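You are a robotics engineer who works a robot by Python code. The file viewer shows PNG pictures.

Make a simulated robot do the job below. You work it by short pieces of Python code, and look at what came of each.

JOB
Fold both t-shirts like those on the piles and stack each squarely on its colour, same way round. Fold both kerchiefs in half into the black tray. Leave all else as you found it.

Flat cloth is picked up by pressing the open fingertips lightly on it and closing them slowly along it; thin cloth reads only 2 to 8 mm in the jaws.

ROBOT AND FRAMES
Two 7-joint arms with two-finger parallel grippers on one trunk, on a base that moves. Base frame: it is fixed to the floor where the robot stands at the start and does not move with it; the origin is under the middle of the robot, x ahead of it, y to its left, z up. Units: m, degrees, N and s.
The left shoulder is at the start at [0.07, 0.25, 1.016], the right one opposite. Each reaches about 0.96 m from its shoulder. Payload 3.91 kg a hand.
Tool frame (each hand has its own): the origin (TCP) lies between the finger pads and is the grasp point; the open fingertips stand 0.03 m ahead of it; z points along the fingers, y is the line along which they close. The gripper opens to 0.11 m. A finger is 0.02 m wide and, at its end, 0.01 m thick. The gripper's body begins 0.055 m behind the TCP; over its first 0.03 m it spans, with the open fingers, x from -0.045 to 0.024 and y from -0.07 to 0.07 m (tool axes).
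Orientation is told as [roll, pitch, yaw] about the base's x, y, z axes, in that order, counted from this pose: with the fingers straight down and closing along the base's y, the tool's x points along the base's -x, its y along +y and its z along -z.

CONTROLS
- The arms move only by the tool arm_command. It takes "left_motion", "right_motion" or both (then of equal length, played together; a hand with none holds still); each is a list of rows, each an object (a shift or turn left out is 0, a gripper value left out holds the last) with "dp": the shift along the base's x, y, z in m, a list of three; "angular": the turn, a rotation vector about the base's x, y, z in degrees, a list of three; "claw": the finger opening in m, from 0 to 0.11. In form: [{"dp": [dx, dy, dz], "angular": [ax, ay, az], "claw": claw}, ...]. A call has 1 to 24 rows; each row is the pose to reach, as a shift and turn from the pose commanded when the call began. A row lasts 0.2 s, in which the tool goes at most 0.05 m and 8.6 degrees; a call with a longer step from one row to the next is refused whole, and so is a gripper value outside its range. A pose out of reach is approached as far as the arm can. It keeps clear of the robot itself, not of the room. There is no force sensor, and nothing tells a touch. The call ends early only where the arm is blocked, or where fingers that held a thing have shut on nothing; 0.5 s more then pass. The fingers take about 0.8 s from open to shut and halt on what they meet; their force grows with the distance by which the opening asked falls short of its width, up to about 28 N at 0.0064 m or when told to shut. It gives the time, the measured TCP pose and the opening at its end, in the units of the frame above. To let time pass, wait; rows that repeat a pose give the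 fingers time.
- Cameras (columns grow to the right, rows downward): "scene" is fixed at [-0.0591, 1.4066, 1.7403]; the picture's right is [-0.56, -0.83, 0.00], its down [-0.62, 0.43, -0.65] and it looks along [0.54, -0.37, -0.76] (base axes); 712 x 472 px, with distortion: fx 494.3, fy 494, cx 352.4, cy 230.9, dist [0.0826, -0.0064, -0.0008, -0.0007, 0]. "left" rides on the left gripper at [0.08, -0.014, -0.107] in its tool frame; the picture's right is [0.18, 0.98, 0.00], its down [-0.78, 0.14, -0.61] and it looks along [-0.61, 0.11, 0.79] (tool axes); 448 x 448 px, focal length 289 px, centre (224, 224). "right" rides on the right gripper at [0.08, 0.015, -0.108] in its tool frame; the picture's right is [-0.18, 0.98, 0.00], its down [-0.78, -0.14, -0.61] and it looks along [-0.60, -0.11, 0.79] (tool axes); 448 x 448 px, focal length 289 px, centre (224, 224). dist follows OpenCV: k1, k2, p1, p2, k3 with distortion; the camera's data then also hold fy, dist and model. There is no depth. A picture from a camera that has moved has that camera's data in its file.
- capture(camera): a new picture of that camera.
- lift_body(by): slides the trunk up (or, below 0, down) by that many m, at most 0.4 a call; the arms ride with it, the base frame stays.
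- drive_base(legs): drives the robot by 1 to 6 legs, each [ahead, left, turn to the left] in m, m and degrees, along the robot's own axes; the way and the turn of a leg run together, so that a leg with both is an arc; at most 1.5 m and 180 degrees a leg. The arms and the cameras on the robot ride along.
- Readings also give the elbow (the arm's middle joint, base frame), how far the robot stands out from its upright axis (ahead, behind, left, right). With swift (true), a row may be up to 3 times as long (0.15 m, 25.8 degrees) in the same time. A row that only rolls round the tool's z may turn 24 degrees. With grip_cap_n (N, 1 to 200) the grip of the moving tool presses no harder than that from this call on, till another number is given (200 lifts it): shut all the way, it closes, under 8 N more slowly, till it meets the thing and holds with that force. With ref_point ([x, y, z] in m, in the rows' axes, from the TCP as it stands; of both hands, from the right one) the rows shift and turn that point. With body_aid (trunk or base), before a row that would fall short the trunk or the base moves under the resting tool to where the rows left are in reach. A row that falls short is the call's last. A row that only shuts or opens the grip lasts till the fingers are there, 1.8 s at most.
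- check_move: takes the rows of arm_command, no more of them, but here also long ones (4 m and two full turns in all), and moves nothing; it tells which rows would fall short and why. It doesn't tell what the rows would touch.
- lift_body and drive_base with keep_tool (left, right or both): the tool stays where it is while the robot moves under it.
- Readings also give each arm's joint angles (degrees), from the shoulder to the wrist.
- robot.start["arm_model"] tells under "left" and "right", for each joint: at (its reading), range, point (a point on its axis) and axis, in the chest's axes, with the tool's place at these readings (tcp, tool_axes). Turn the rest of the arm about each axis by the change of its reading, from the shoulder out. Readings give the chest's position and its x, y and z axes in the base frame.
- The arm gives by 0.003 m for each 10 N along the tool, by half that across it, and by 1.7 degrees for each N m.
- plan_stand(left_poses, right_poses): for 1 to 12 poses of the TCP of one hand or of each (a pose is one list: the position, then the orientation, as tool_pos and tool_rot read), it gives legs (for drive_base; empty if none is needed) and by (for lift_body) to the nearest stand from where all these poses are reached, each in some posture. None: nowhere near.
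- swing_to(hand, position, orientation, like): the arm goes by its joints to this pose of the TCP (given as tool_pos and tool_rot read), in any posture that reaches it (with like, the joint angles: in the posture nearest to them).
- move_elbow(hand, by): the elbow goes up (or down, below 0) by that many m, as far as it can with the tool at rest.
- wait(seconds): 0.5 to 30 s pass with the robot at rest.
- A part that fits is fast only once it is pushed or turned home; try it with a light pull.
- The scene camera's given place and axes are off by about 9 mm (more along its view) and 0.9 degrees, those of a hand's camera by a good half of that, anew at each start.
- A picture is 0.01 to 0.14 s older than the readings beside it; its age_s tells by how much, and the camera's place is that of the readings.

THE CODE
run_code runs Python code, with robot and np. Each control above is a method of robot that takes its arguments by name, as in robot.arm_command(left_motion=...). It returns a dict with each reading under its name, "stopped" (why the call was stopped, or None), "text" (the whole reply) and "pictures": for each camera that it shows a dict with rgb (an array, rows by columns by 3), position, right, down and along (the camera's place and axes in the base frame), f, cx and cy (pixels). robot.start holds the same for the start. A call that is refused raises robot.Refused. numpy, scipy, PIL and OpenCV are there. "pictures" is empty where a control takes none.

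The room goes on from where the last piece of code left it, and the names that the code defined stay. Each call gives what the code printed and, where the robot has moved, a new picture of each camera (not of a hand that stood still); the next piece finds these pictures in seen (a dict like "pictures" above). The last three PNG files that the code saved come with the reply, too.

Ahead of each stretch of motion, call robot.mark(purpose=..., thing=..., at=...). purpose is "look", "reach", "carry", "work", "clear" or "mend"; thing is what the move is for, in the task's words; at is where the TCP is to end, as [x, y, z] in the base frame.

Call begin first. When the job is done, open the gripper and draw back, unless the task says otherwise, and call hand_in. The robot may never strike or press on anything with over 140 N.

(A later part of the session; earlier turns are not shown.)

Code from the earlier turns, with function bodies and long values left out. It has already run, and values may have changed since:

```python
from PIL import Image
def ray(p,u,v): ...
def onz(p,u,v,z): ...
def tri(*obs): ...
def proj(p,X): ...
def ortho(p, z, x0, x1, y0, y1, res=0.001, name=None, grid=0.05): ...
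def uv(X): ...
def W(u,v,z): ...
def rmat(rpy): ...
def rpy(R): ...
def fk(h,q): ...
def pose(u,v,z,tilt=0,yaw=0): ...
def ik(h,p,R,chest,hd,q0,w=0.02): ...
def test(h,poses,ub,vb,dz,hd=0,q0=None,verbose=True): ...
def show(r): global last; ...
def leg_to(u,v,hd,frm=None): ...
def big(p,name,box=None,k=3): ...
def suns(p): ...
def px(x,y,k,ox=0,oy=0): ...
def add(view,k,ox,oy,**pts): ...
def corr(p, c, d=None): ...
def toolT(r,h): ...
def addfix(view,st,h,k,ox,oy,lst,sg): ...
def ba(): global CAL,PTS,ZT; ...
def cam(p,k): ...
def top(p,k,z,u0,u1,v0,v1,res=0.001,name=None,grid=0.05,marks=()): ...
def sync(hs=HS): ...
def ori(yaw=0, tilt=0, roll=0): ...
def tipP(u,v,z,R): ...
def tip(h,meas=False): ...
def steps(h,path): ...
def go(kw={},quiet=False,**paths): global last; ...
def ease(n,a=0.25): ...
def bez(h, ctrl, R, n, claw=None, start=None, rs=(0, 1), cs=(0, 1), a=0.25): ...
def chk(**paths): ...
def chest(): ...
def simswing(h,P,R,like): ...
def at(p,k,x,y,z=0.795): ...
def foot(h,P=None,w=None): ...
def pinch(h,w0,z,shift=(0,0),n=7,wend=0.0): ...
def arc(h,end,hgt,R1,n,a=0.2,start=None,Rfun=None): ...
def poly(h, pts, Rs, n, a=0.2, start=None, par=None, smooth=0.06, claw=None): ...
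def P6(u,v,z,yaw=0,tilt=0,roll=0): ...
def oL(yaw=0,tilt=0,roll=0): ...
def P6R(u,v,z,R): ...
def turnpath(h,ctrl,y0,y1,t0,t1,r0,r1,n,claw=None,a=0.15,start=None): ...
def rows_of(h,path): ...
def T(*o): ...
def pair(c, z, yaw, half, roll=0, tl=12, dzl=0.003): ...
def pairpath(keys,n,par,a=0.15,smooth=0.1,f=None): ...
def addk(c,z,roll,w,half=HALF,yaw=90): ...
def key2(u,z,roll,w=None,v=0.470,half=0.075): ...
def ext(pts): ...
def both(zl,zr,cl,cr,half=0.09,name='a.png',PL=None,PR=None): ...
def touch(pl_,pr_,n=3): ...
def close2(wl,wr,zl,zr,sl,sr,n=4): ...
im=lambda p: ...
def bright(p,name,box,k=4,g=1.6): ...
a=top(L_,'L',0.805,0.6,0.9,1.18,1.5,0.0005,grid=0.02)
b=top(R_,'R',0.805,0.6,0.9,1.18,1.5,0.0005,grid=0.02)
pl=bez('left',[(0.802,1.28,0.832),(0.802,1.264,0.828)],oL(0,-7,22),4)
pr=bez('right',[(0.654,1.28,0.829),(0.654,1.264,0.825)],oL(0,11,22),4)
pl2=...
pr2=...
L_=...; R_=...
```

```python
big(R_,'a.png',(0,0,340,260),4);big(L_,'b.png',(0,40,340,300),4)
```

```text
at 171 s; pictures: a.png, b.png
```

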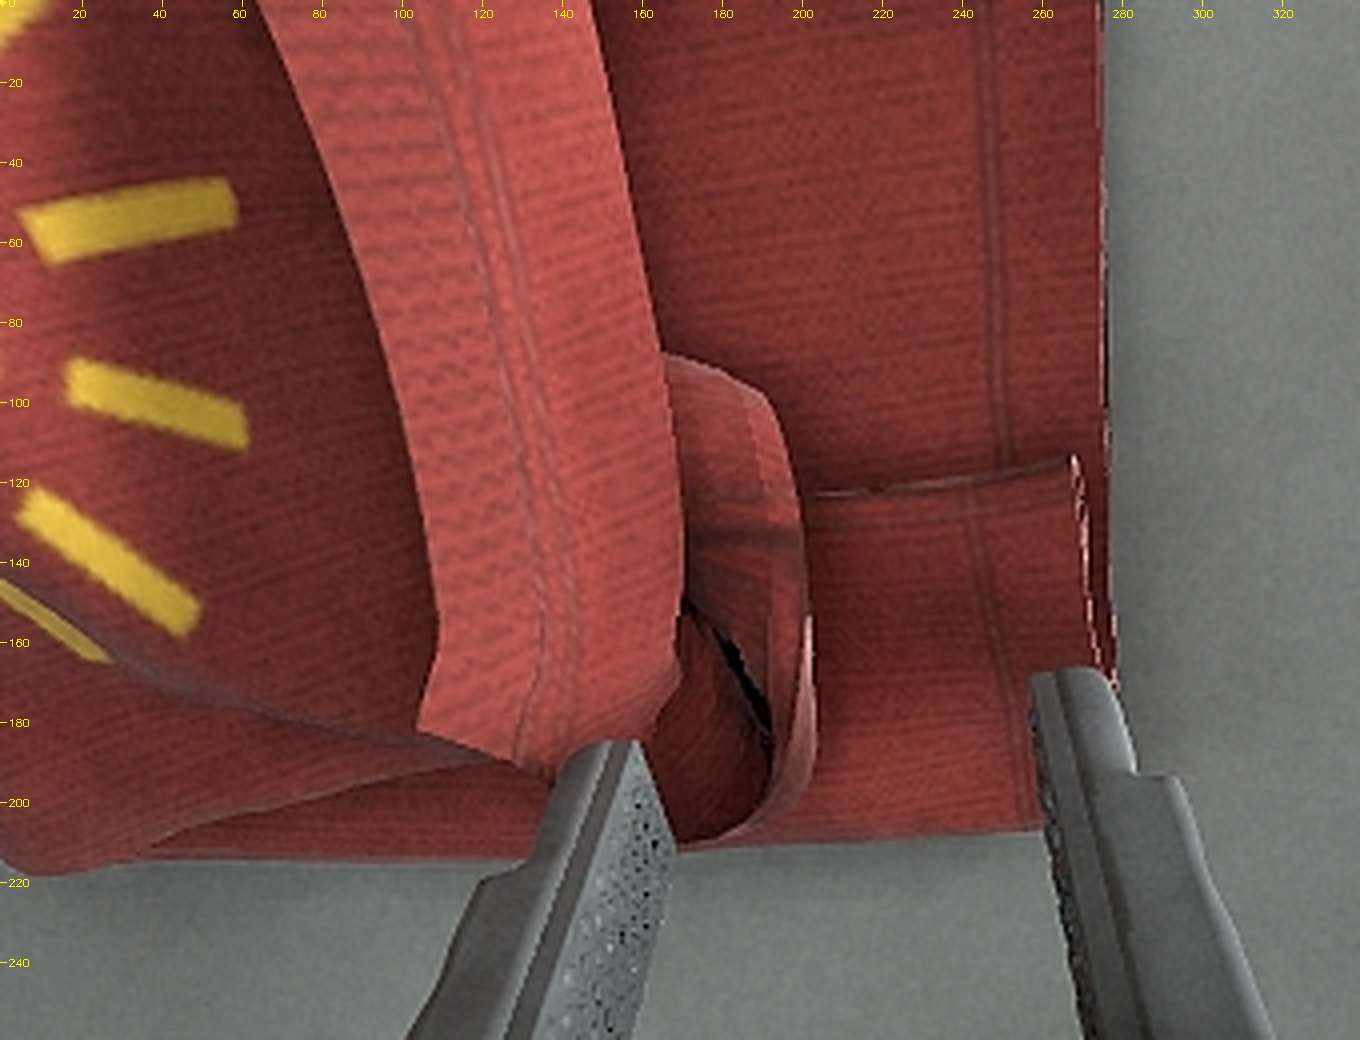

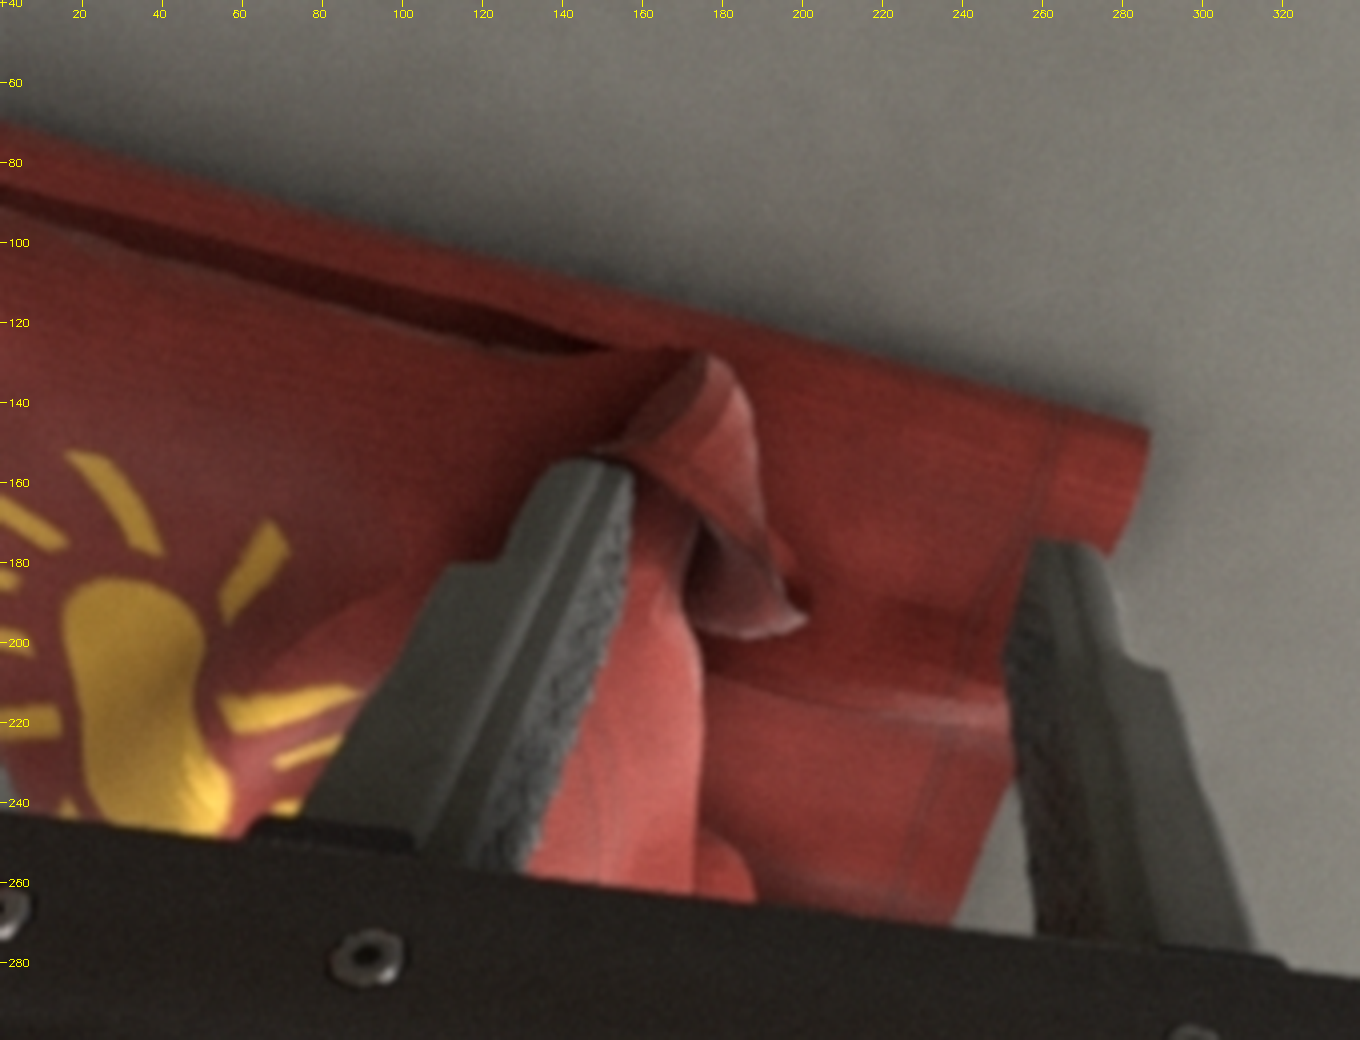

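```python
def seg(h,u0,u1,dz,tl):
    R1=oL(0,tl,-4)
    p=bez(h,[(u0,1.248,0.868+dz),(u1,1.284,0.868+dz),(u1,1.282,0.828+dz)],R1,6,claw=(0.052,0.085),cs=(0.2,0.7),rs=(0.1,0.8))
    q=bez(h,[(u1,1.275,0.822+dz),(u1,1.24,0.824+dz),(u1,1.204,0.828+dz)],R1,6,claw=(0.085,0.052),start=p[-1][:2],cs=(0.2,1))
    return p+q
pl=seg('left',0.80,0.79,0.002,-9);pr=seg('right',0.655,0.669,0,13)
if chk(left=pl,right=pr):
    robot.mark(purpose='mend',thing='red t-shirt (collar turned back)',at=list(W(0.73,1.204,0.858)))
    r=go(left=pl,right=pr)
    L_,R_=both(0.81,0.81,(0.77,1.26),(0.67,1.26),half=0.12)
```

```text
left 12 max step [0.018 3.549]
right 12 max step [0.018 3.549]
   every row is in reach
t 173.9 left tip [0.7895 1.2033 0.8302] off [-0.5 -0.7  0.2] rot [3.8, -9.1, -171.1] w 0.0517 [81.5, -10.1, -105.3, 54.8, 101.0, -74.2, -116.7]
t 173.9 right tip [0.6681 1.2028 0.8275] off [-0.9 -1.2 -0.5] rot [4.0, 13.2, -170.9] w 0.0524 [88.9, 39.5, -119.4, 124.5, -123.2, 70.7, 95.0]
at 174 s; pictures: scene, right, left, a.png
```

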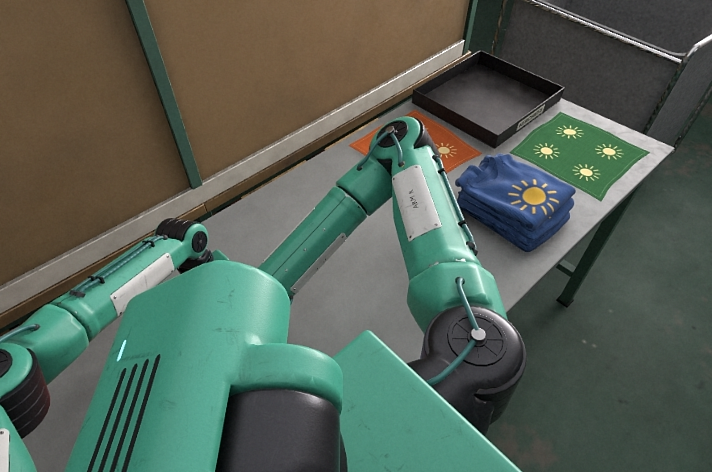

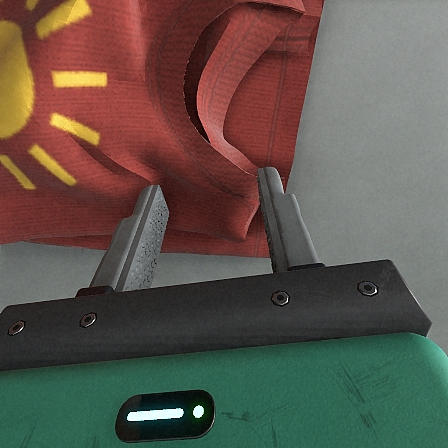

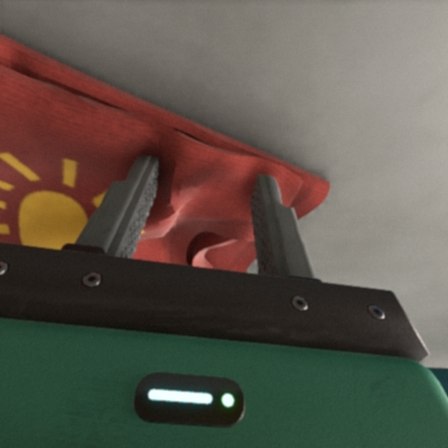

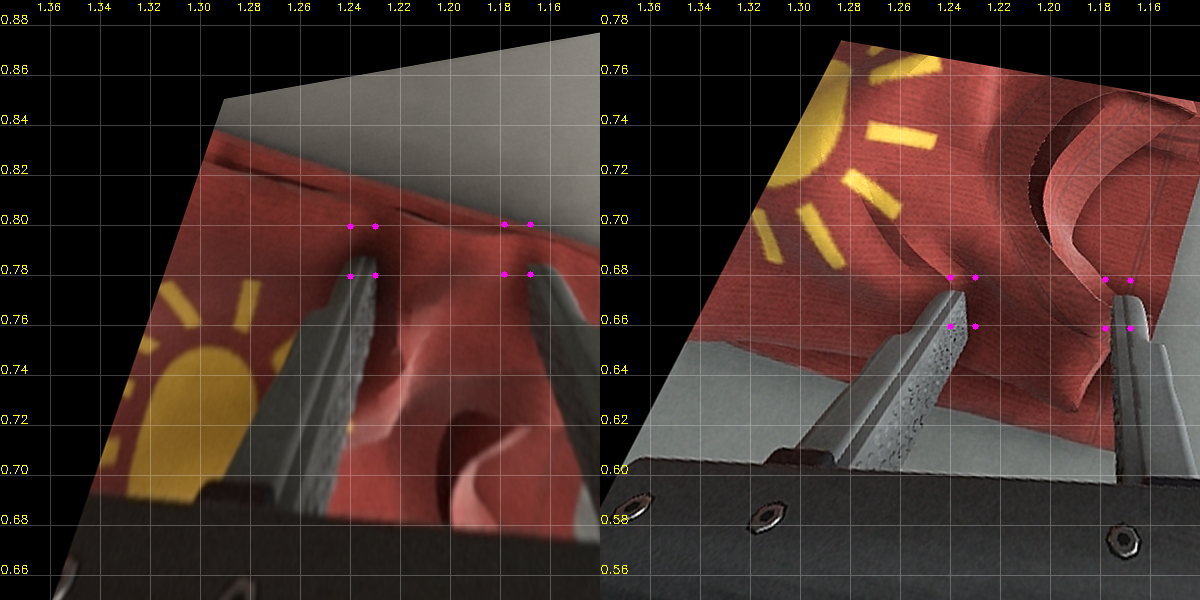

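```python
a=top(L_,'L',0.807,0.56,0.88,1.08,1.40,0.0005,grid=0.02);b=top(R_,'R',0.807,0.56,0.88,1.08,1.40,0.0005,grid=0.02)
Image.fromarray(np.hstack([a[:640],b[:640]])).save('c.png')
big(R_,'a.png',(0,0,340,280),4);big(L_,'b.png',(0,20,360,300),4)
print(uv(cam(L_,'L')['position']),uv(cam(R_,'R')['position']))
```

```text
[0.8894 1.2161 0.9517] [0.7158 1.1928 0.9804]
at 174 s; pictures: c.png, a.png, b.png
```

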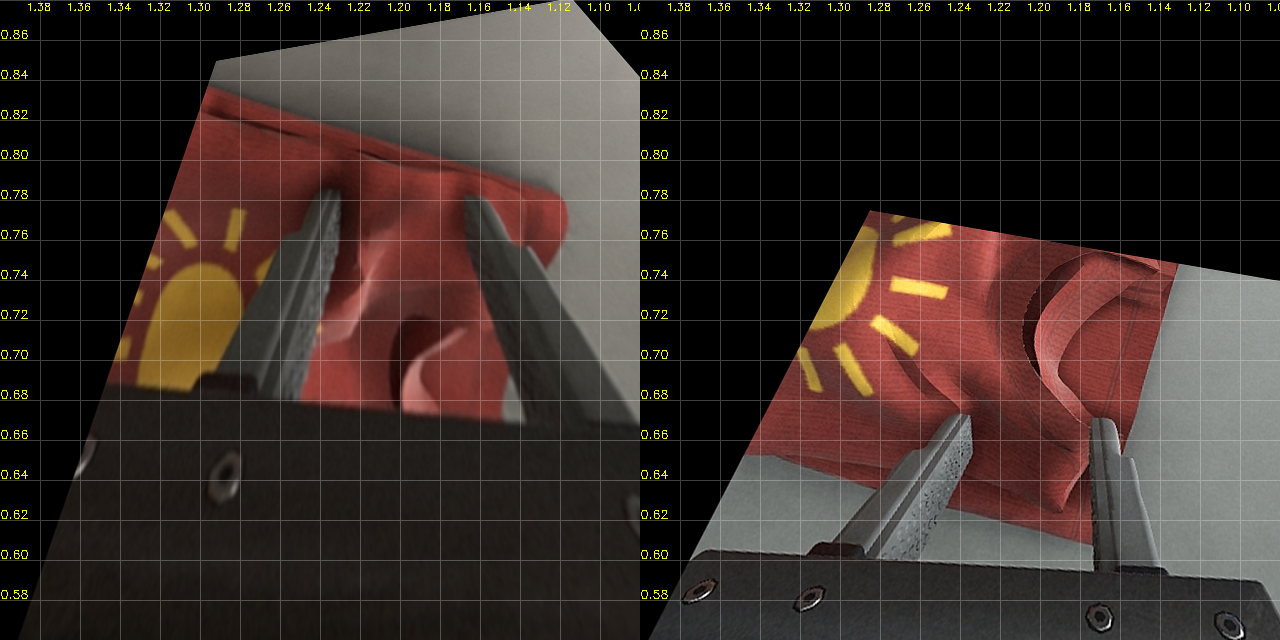

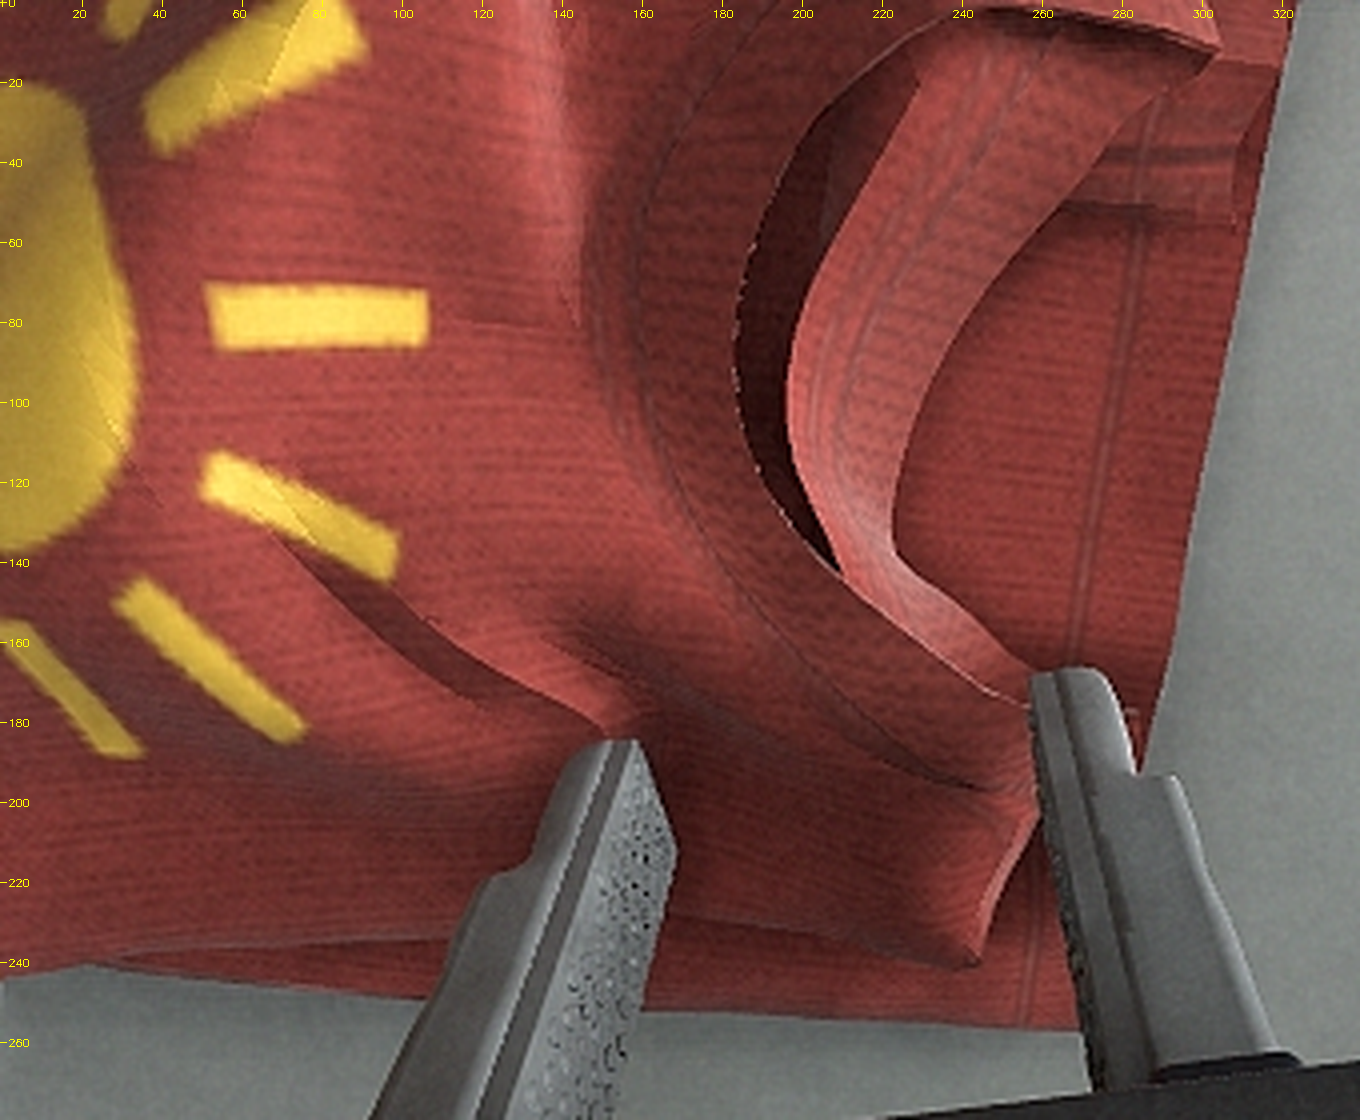

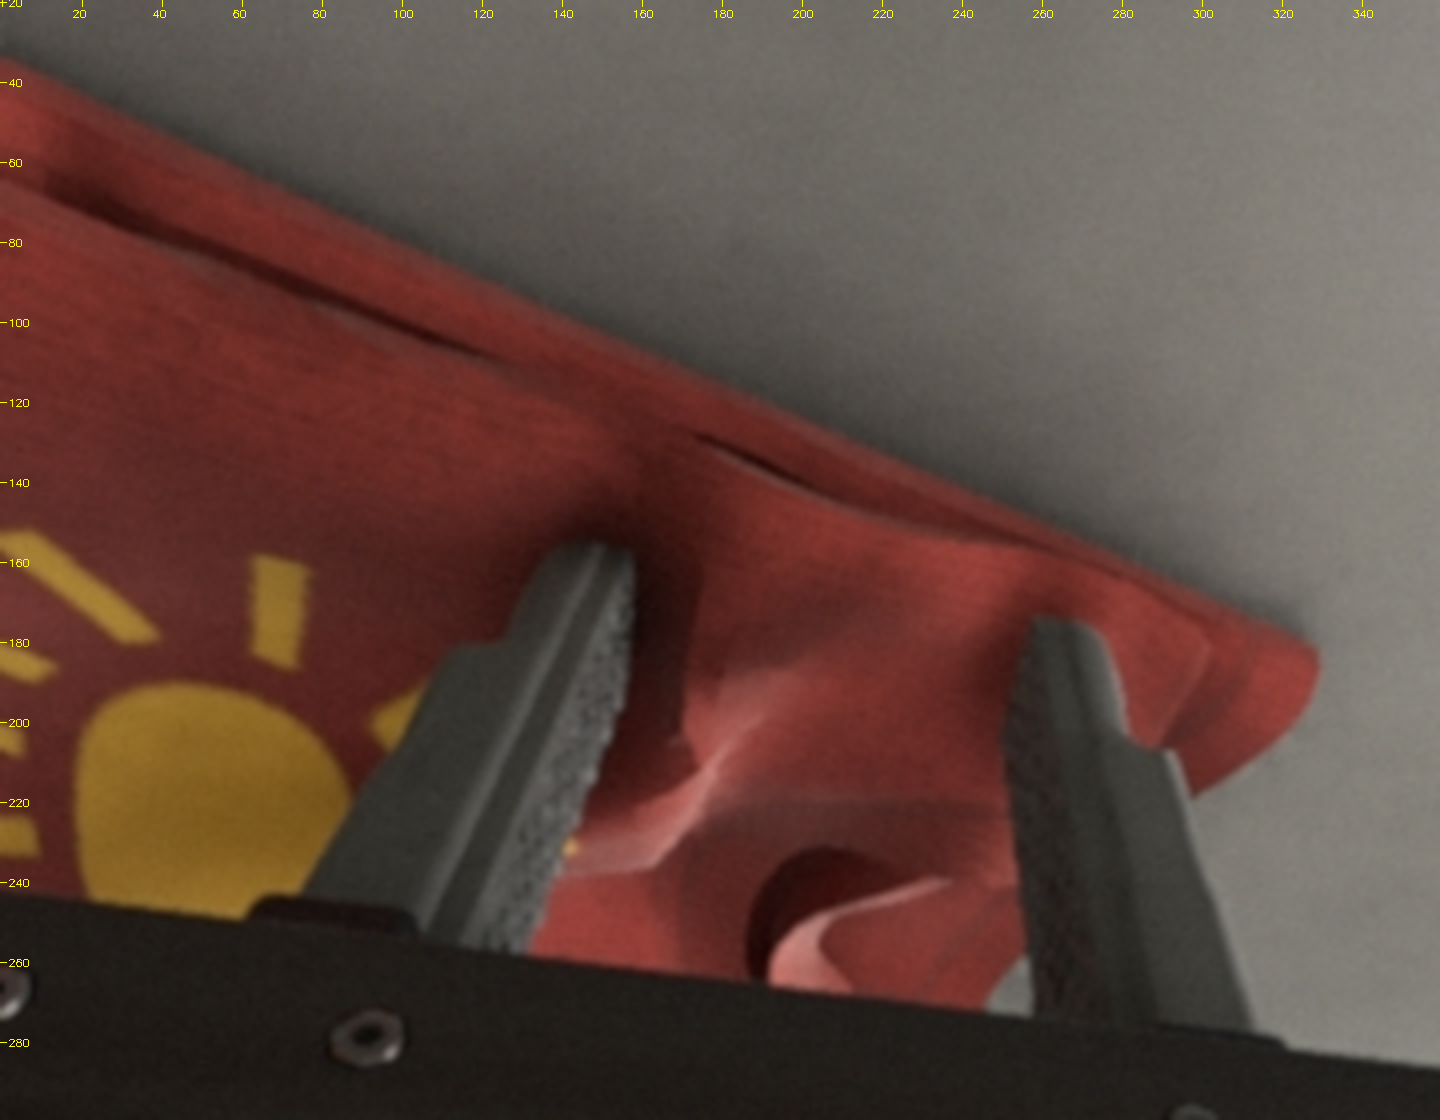

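```python
yw=-17;pa=np.array([np.cos(np.radians(yw)),np.sin(np.radians(yw))]);qa=np.array([-pa[1],pa[0]])
def pq(p,q): return tuple(p*pa+q*qa)
cl=pq(0.408,1.339);cr=pq(0.268,1.340);print(cl,cr)
pl=bez('left',[(0.79,1.203,0.856),cl+(0.856,),cl+(0.832,)],oL(yw,-8,7),6,rs=(0.15,0.9))
pr=bez('right',[(0.669,1.203,0.854),cr+(0.854,),cr+(0.830,)],oL(yw,12,7),6,rs=(0.15,0.9))
if chk(left=pl,right=pr):
    robot.mark(purpose='reach',thing='red t-shirt (folded, all layers)',at=list(W(0.714,1.182,0.84)))
    r=go(left=pl,right=pr)
    L_,R_=both(0.807,0.807,(0.77,1.17),(0.66,1.2),half=0.09)
```

```text
(np.float64(0.781658053056663), np.float64(1.1612044127076278)) (np.float64(0.6480677589265608), np.float64(1.2030927561247742))
left 6 max step [0.016 6.392]
right 6 max step [0.01  5.376]
   left hand would fall short: row 5, 6 (row 5: joint 2 at its end (1 is at the shoulder); short by 0.004 m and 1.0 degrees; the last pose is in reach with the trunk moved by -0.05 m; with body_aid the robot looks for a place from which the rows are in reach)
at 174 s; pictures: scene
```

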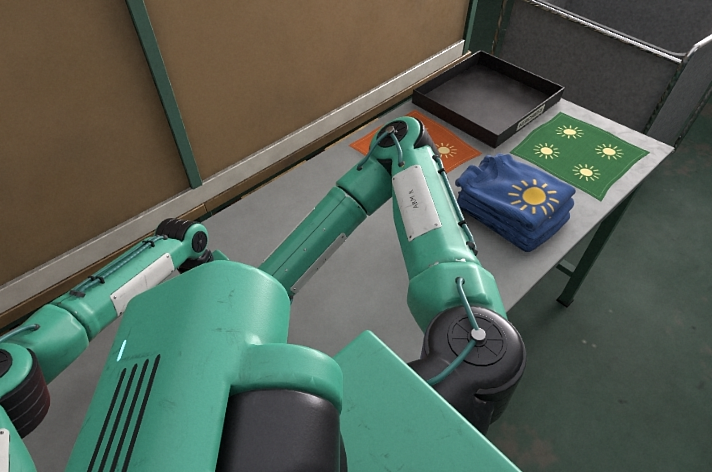

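```python
for tlL,tlR,ro in [(-4,14,7),(-4,14,4),(-1,16,5),(2,18,5),(-8,12,0)]:
    pl=bez('left',[(0.79,1.203,0.856),cl+(0.856,),cl+(0.832,)],oL(yw,tlL,ro),6,rs=(0.15,0.9))
    pr=bez('right',[(0.669,1.203,0.854),cr+(0.854,),cr+(0.830,)],oL(yw,tlR,ro),6,rs=(0.15,0.9))
    pl+=[tipP(*cl,0.803,oL(yw,tlL,ro)),tipP(*pq(0.408,1.355),0.803,oL(yw,tlL,ro)),tipP(*pq(0.408,1.37),0.86,oL(yw,tlL,ro)),tipP(*pq(0.408,1.46),1.05,oL(yw,tlL,ro))]
    pr+=[tipP(*cr,0.80,oL(yw,tlR,ro)),tipP(*pq(0.268,1.355),0.80,oL(yw,tlR,ro)),tipP(*pq(0.268,1.37),0.86,oL(yw,tlR,ro)),tipP(*pq(0.268,1.46),1.05,oL(yw,tlR,ro))]
    print(tlL,tlR,ro);chk(left=pl,right=pr)
print(last['text'])
```

```text
-4 14 7
left 10 max step [0.21  6.466]
right 10 max step [0.21  5.324]
   every row is in reach
-4 14 4
left 10 max step [0.21  5.986]
right 10 max step [0.21  5.046]
   every row is in reach
-1 16 5
left 10 max step [0.21  6.351]
right 10 max step [0.21  5.147]
   every row is in reach
2 18 5
left 10 max step [0.21  6.678]
right 10 max step [0.21  5.237]
   every row is in reach
-8 12 0
left 10 max step [0.21 5.35]
right 10 max step [0.21  4.926]
   every row is in reach
t: 173.9
left_tool_pos: [0.5959, 1.3147, 0.8598]
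left_tool_rot: [3.8, -9.1, -171.1]
left_gripper_width: 0.0517
left_joint angles: [81.5, -10.1, -105.3, 54.8, 101.0, -74.2, -116.7]
left_elbow: [0.4081, 1.6202, 1.152]
right_tool_pos: [0.4646, 1.2935, 0.8566]
right_tool_rot: [4.0, 13.2, -170.9]
right_gripper_width: 0.0524
right_joint angles: [88.9, 39.5, -119.4, 124.5, -123.2, 70.7, 95.0]
right_elbow: [0.445, 0.9649, 1.1991]
left joints allow a turn about the tool's z of: [50.0, -300.0]
right joints allow a turn about the tool's z of: [130.0, -280.0]
trunk travel left (down, up): [-0.65, 0.29]
robot x, y, heading: [-0.0176, 1.388, 9.0]
stands out: [0.72, 0.29, 0.32, 0.57]
chest position: [-0.0113, 1.3888, 1.2147]
chest axes: [[0.9877, 0.1564, -0.0043], [-0.1564, 0.9877, 0.0013], [0.0044, -0.0006, 1.0]]
at 174 s; pictures: scene
```

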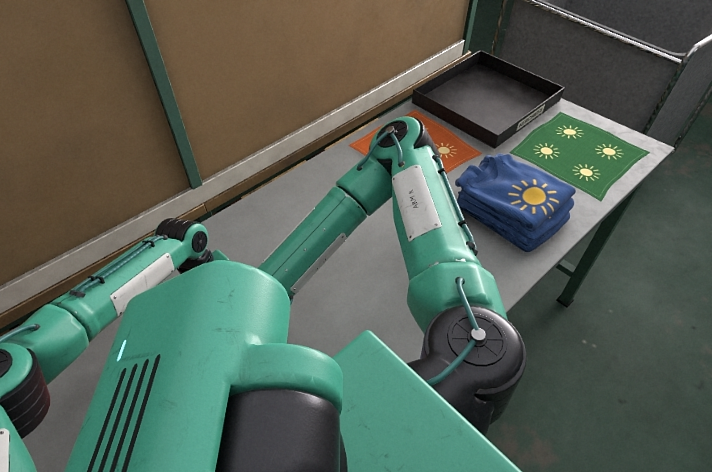

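```python
RL=oL(yw,-4,6);RR=oL(yw,12,6)
pl=bez('left',[(0.79,1.203,0.856),cl+(0.856,),cl+(0.832,)],RL,6,rs=(0.1,0.9))
pr=bez('right',[(0.669,1.203,0.854),cr+(0.854,),cr+(0.830,)],RR,6,rs=(0.1,0.9))
if chk(left=pl,right=pr):
    robot.mark(purpose='reach',thing='red t-shirt (folded, all layers)',at=list(W(0.714,1.182,0.84)))
    r=go(left=pl,right=pr)
    L_,R_=both(0.807,0.807,(0.77,1.17),(0.66,1.2),half=0.09)
```

```text
left 6 max step [0.016 5.903]
right 6 max step [0.01  4.936]
   every row is in reach
t 175.6 left tip [0.7812 1.1603 0.8324] off [-0.5 -0.9  0.4] rot [-5.9, -4.1, 172.0] w 0.0517 [81.5, -22.5, -109.2, 44.2, 95.2, -80.3, -130.0]
t 175.6 right tip [0.6477 1.202  0.83  ] off [-0.4 -1.1  0. ] rot [-5.7, 11.9, 172.1] w 0.0524 [85.1, 45.3, -116.4, 128.3, -126.6, 67.5, 109.5]
at 176 s; pictures: scene, right, left, a.png
```

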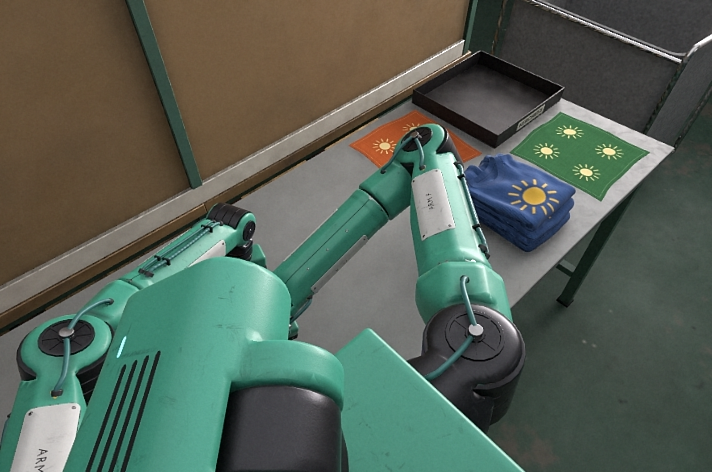

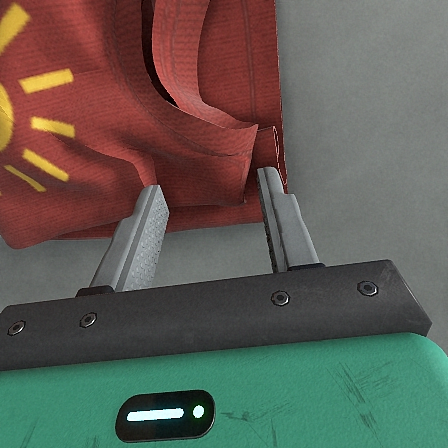

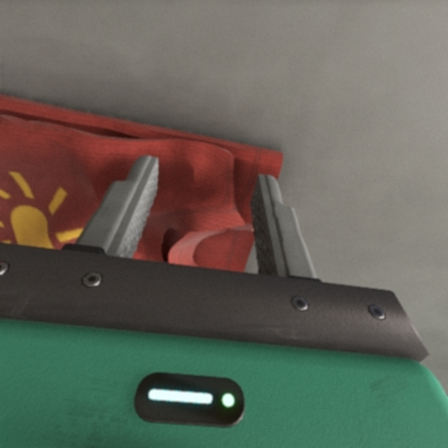

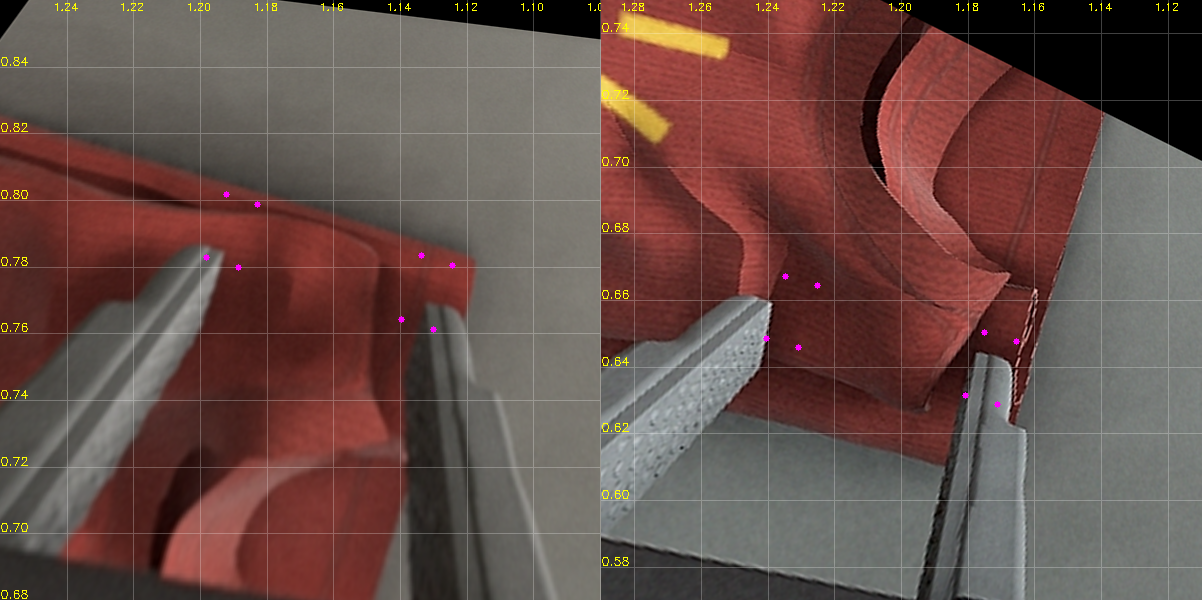

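```python
cl=pq(0.404,1.343);cr=pq(0.268,1.344)
print(touch(cl+(0.8035,),cr+(0.8015,),n=3))
L_,R_=both(0.805,0.805,(0.77,1.17),(0.66,1.2),half=0.09)
```

```text
t 176.6 left tip [0.7789 1.1648 0.8081] off [-0.1 -1.4  4.6] rot [-5.7, -3.9, 172.0] w 0.0517 [80.0, -22.4, -111.7, 43.7, 95.7, -77.8, -130.2]
t 176.6 right tip [0.6481 1.2059 0.8061] off [-1.1 -1.   4.6] rot [-5.4, 12.1, 172.3] w 0.0524 [83.3, 43.4, -118.0, 126.0, -129.1, 66.2, 110.7]
(np.float64(0.8081), np.float64(0.8061))
at 177 s; pictures: scene, right, left, a.png
```

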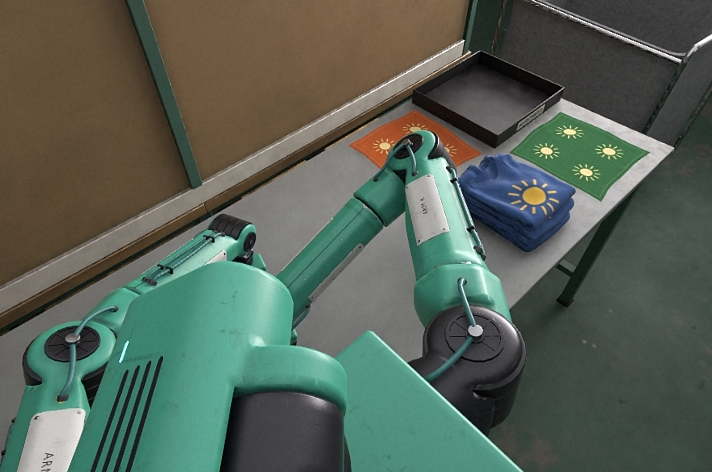

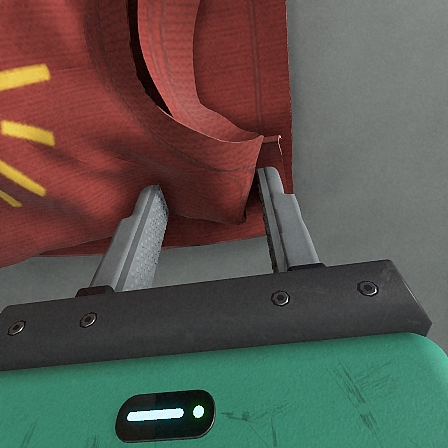

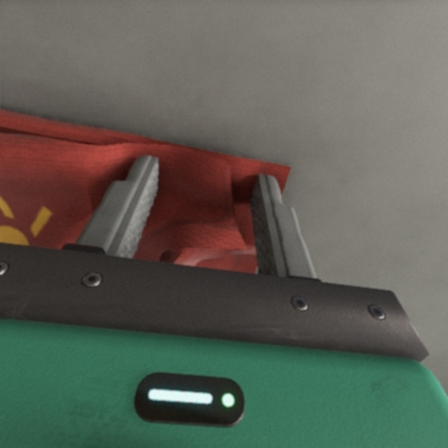

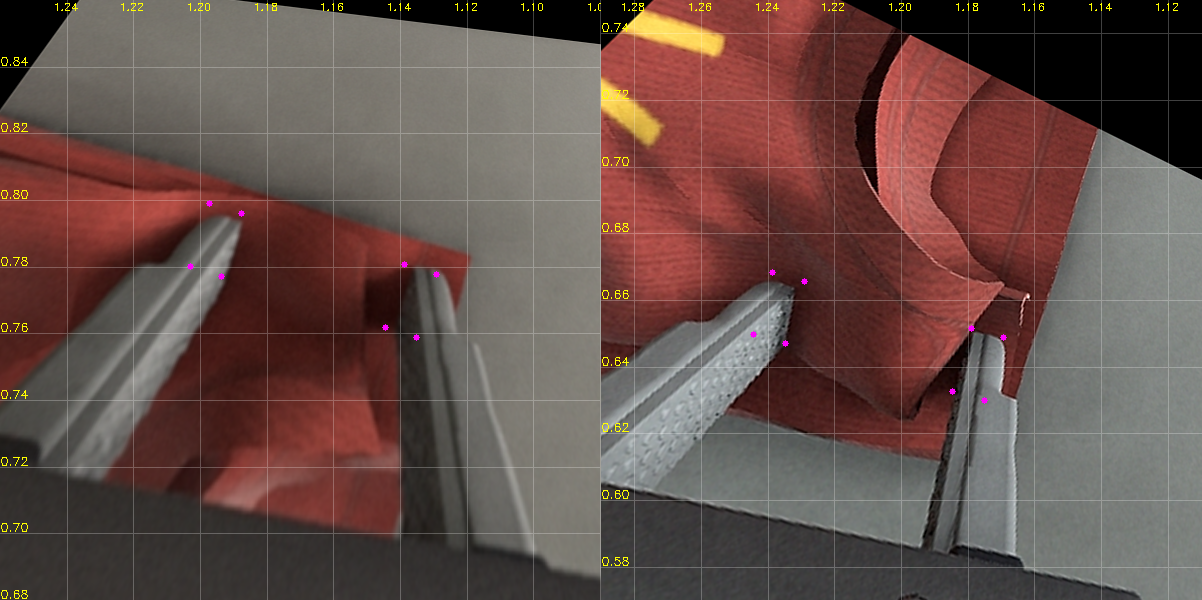

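```python
sh=tuple(0.016*qa)
r=close2(0.052,0.052,0.8035,0.8015,sh,sh,n=5)
if min(r['left_gripper_width'],r['right_gripper_width'])>0.004:
    robot.mark(purpose='carry',thing='red t-shirt',at=list(W(0.725,1.215,0.895)))
    r=go(left=bez('left',[pq(0.404,1.362)+(0.84,),pq(0.404,1.378)+(0.868,)],RL,4),right=bez('right',[pq(0.268,1.363)+(0.838,),pq(0.268,1.379)+(0.866,)],RR,4))
L_=robot.capture(camera='left')['pictures']['left'];R_=robot.capture(camera='right')['pictures']['right']
big(R_,'a.png',(0,0,448,280),3);big(L_,'b.png',(0,20,448,300),3)
```

```text
t 178.4 left tip [0.7832 1.1799 0.8083] off [-0.5 -1.6  4.8] rot [-5.9, -4.0, 172.1] w 0.0092 [80.5, -20.1, -111.3, 46.4, 95.2, -77.8, -129.8]
t 178.4 right tip [0.6528 1.2218 0.8057] off [-1.1 -0.4  4.2] rot [-6.2, 12.3, 171.8] w 0.0095 [82.4, 41.4, -116.7, 125.0, -129.1, 66.5, 112.0]
t 179.7 left tip [0.7885 1.1993 0.8687] off [-0.7 -0.4  0.7] rot [-6.1, -4.2, 172.1] w 0.0088 [87.2, -15.2, -108.6, 55.3, 97.6, -81.0, -127.1]
t 179.7 right tip [0.6583 1.2392 0.8662] off [-1.2 -1.2  0.2] rot [-6.1, 12.1, 171.8] w 0.0092 [88.9, 40.1, -113.0, 128.2, -120.2, 70.6, 111.9]
at 180 s; pictures: scene, right, left, a.png, b.png
```

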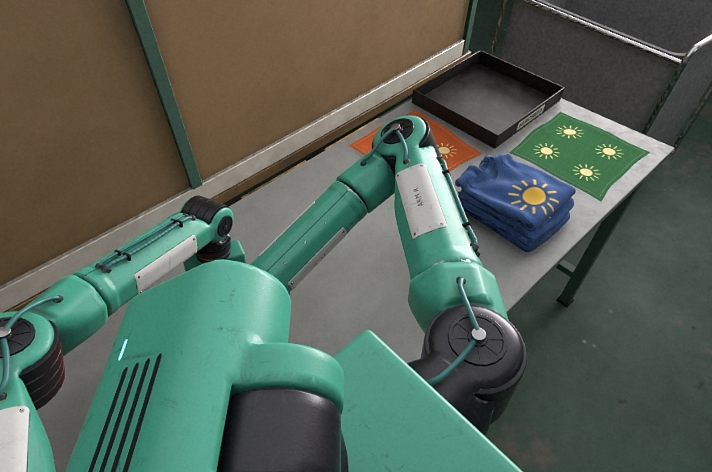

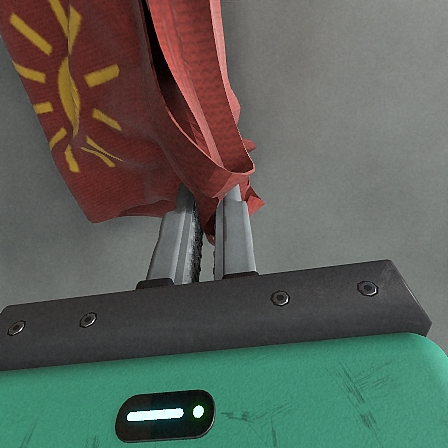

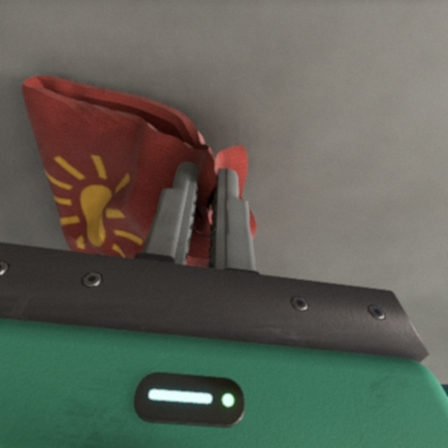

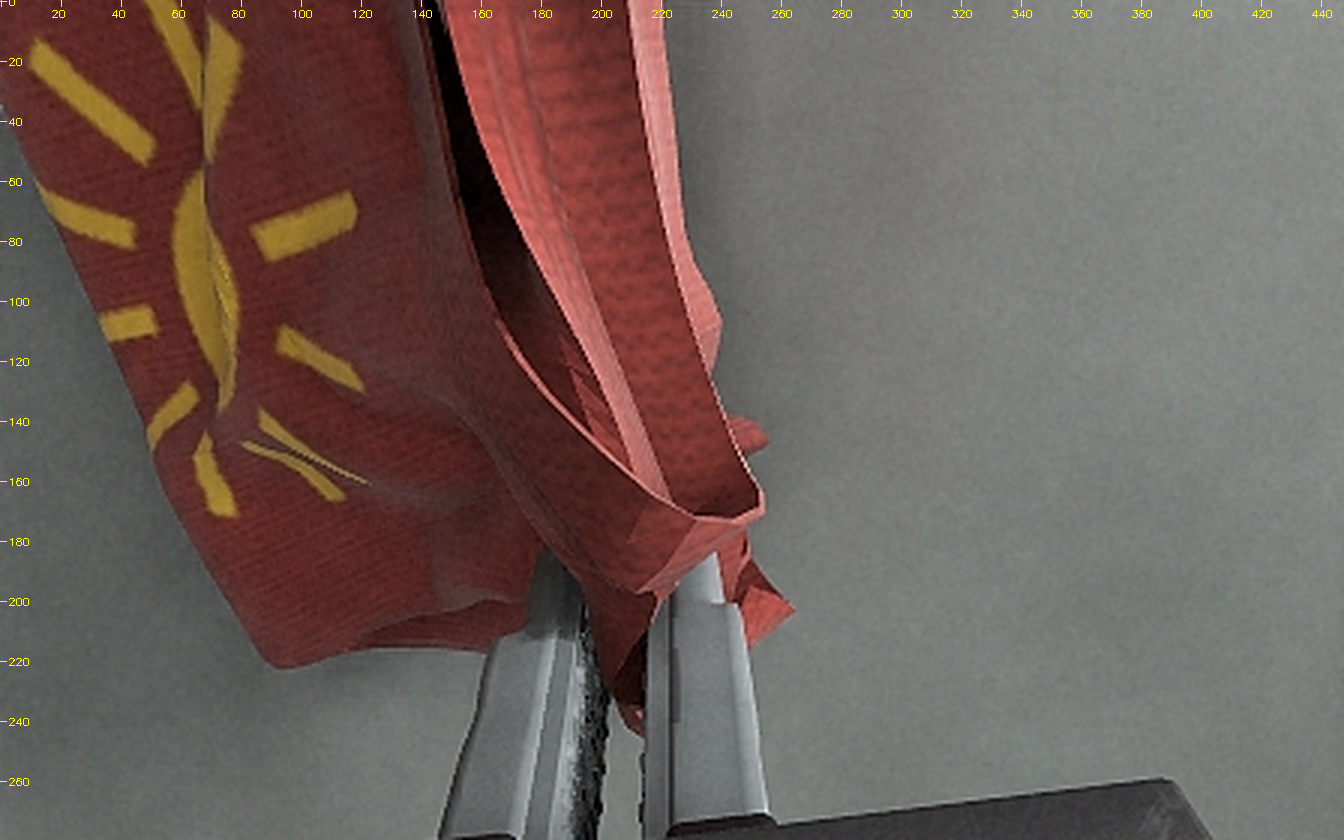

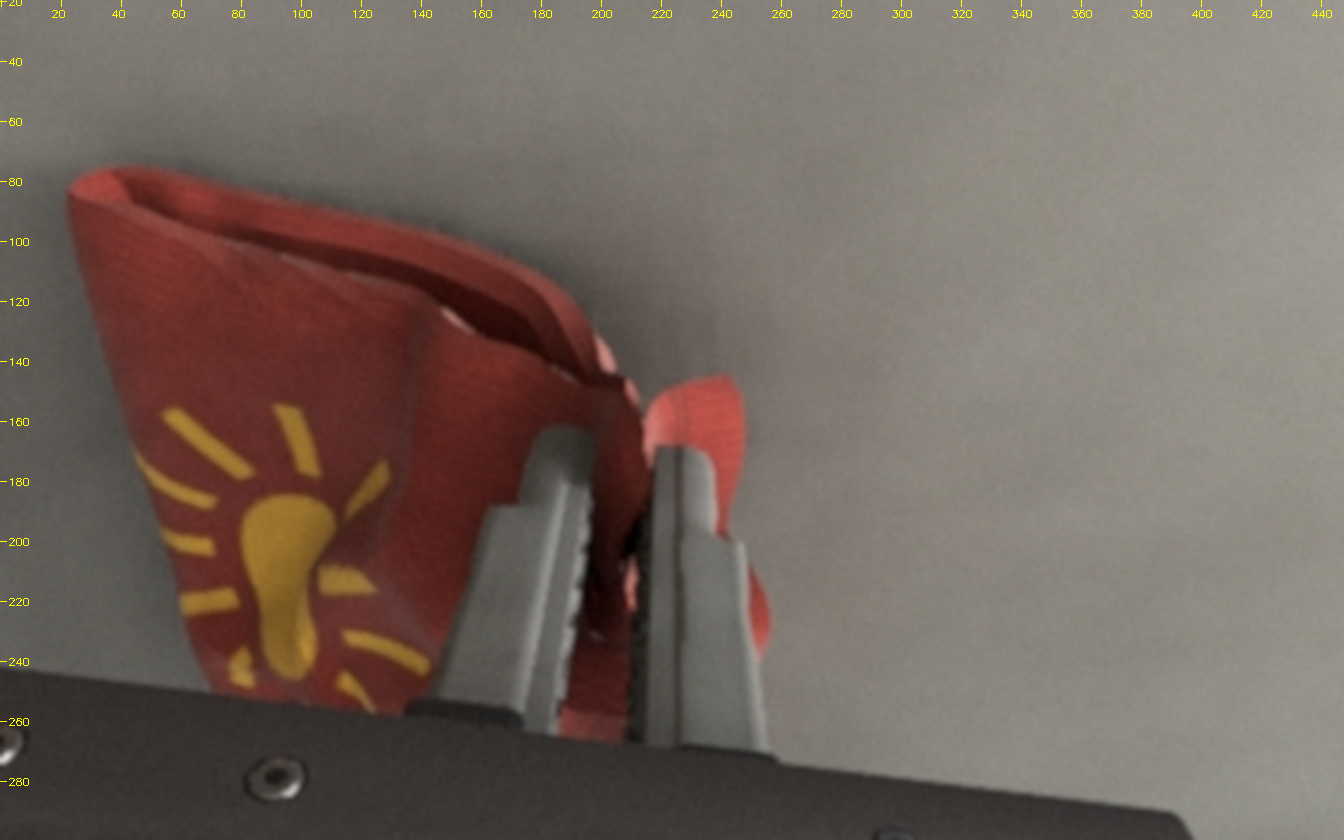

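```python
for p,k,x,y in [(L_,'L',24,84),(L_,'L',45,160),(L_,'L',68,248),(R_,'R',88,220),(R_,'R',50,150),(R_,'R',10,58)]:
    X=at(p,k,x,y,0.812);print(k,X,'p %.3f q %.3f'%(X[:2]@pa,X[:2]@qa))
```

```text
L [0.8339 1.3218 0.812 ] p 0.411 q 1.508
L [0.7793 1.3385 0.812 ] p 0.354 q 1.508
L [0.6807 1.37   0.812 ] p 0.250 q 1.509
R [0.6627 1.3658 0.812 ] p 0.234 q 1.500
R [0.7228 1.3571 0.812 ] p 0.294 q 1.509
R [0.7827 1.3412 0.812 ] p 0.356 q 1.511
at 180 s; pictures: none, as the robot has not moved
```

```python
def pair2(c,z,yaw,half,roll,tlL,tlR,dzl=0.002):
    a=np.radians(yaw);d=np.array([np.cos(a),np.sin(a)])*half
    return tipP(c[0]+d[0],c[1]+d[1],z+dzl,oL(yaw,tlL,roll)),tipP(c[0]-d[0],c[1]-d[1],z,oL(yaw,tlR,roll))
c0=(tip('left')[:2]+tip('right')[:2])/2;print(c0)
keys=[(c0[0],c0[1],0.866,-17,0.068,6,-4,12),(0.752,1.315,0.975,-17,0.068,6,-7,12),(0.735,1.36,1.04,30,0.068,6,-10,11),(0.70,1.374,1.06,90,0.068,8,-11,11)]
pl,pr=pairpath(keys,24,[0,0.24,0.58,1],a=0.12,smooth=0.08,f=pair2)
chk(left=pl,right=pr)
A_=np.array([0.899,0.438]);N_=np.array([-0.438,0.899])
def an(a,n): return a*A_+n*N_
B=an(1.335-0.5,1.459);print('base',B)
qL=None;qR=None
for h,i in(('left',0),('right',1)):
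    q=np.array(last[h+'_joint angles'])
    for P in (pl if i==0 else pr)[::3]+[(pl if i==0 else pr)[-1]]:
        q,e,ea,m,el=ik(h,P[0],P[1],W(0.20,1.374,1.215),9,q)
    print(h,q.round(),e,m)
    for a,z,ro in[(1.335,1.06,8),(1.353,1.0,8),(1.452,0.872,12),(1.47,0.95,8)]:
        P=pair2(an(a,1.459),z,116,0.068,ro,-11,11)[i]
        q,e,ea,m,el=ik(h,P[0],P[1],W(B[0],B[1],1.215),35,q);print('  ',q.round(),round(e,4),round(m),uv(el).round(2))
print(leg_to(B[0],B[1],26))
```

```text
[0.72435 1.22005]
left 24 max step [0.029 6.728]
right 24 max step [0.029 6.811]
   every row is in reach
base [0.111623 1.677371]
left [102.  34. -95. 108. 111. -80. -19.] 1.8715592500881087e-07 34.78068458913465
   [102.  34. -95. 108. 111. -80. -19.] 0.0 35 [0.27 2.26 1.28]
   [ 94.  33. -96. 105. 104. -78. -21.] 0.0 37 [0.28 2.26 1.24]
   [ 80.  24. -95.  77. 100. -78. -40.] 0.0 37 [0.33 2.22 1.15]
   [ 88.  25. -95.  80. 102. -80. -38.] 0.0 35 [0.33 2.23 1.2 ]
right [104.  34. -98. 107. -68.  78. -20.] 9.616086466741861e-08 36.56394070528151
   [104.  34. -98. 107. -68.  78. -20.] 0.0 37 [0.67 1.44 1.29]
   [ 96.  33. -98. 105. -75.  77. -21.] 0.0 38 [0.68 1.45 1.25]
   [ 82.  24. -97.  77. -79.  77. -40.] 0.0 38 [0.68 1.52 1.16]
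   [ 89.  24. -97.  80. -76.  79. -38.] 0.0 36 [0.68 1.51 1.21]
[-0.017604976088685054, 0.3184338078174681, 26.0]
at 180 s; pictures: scene
```

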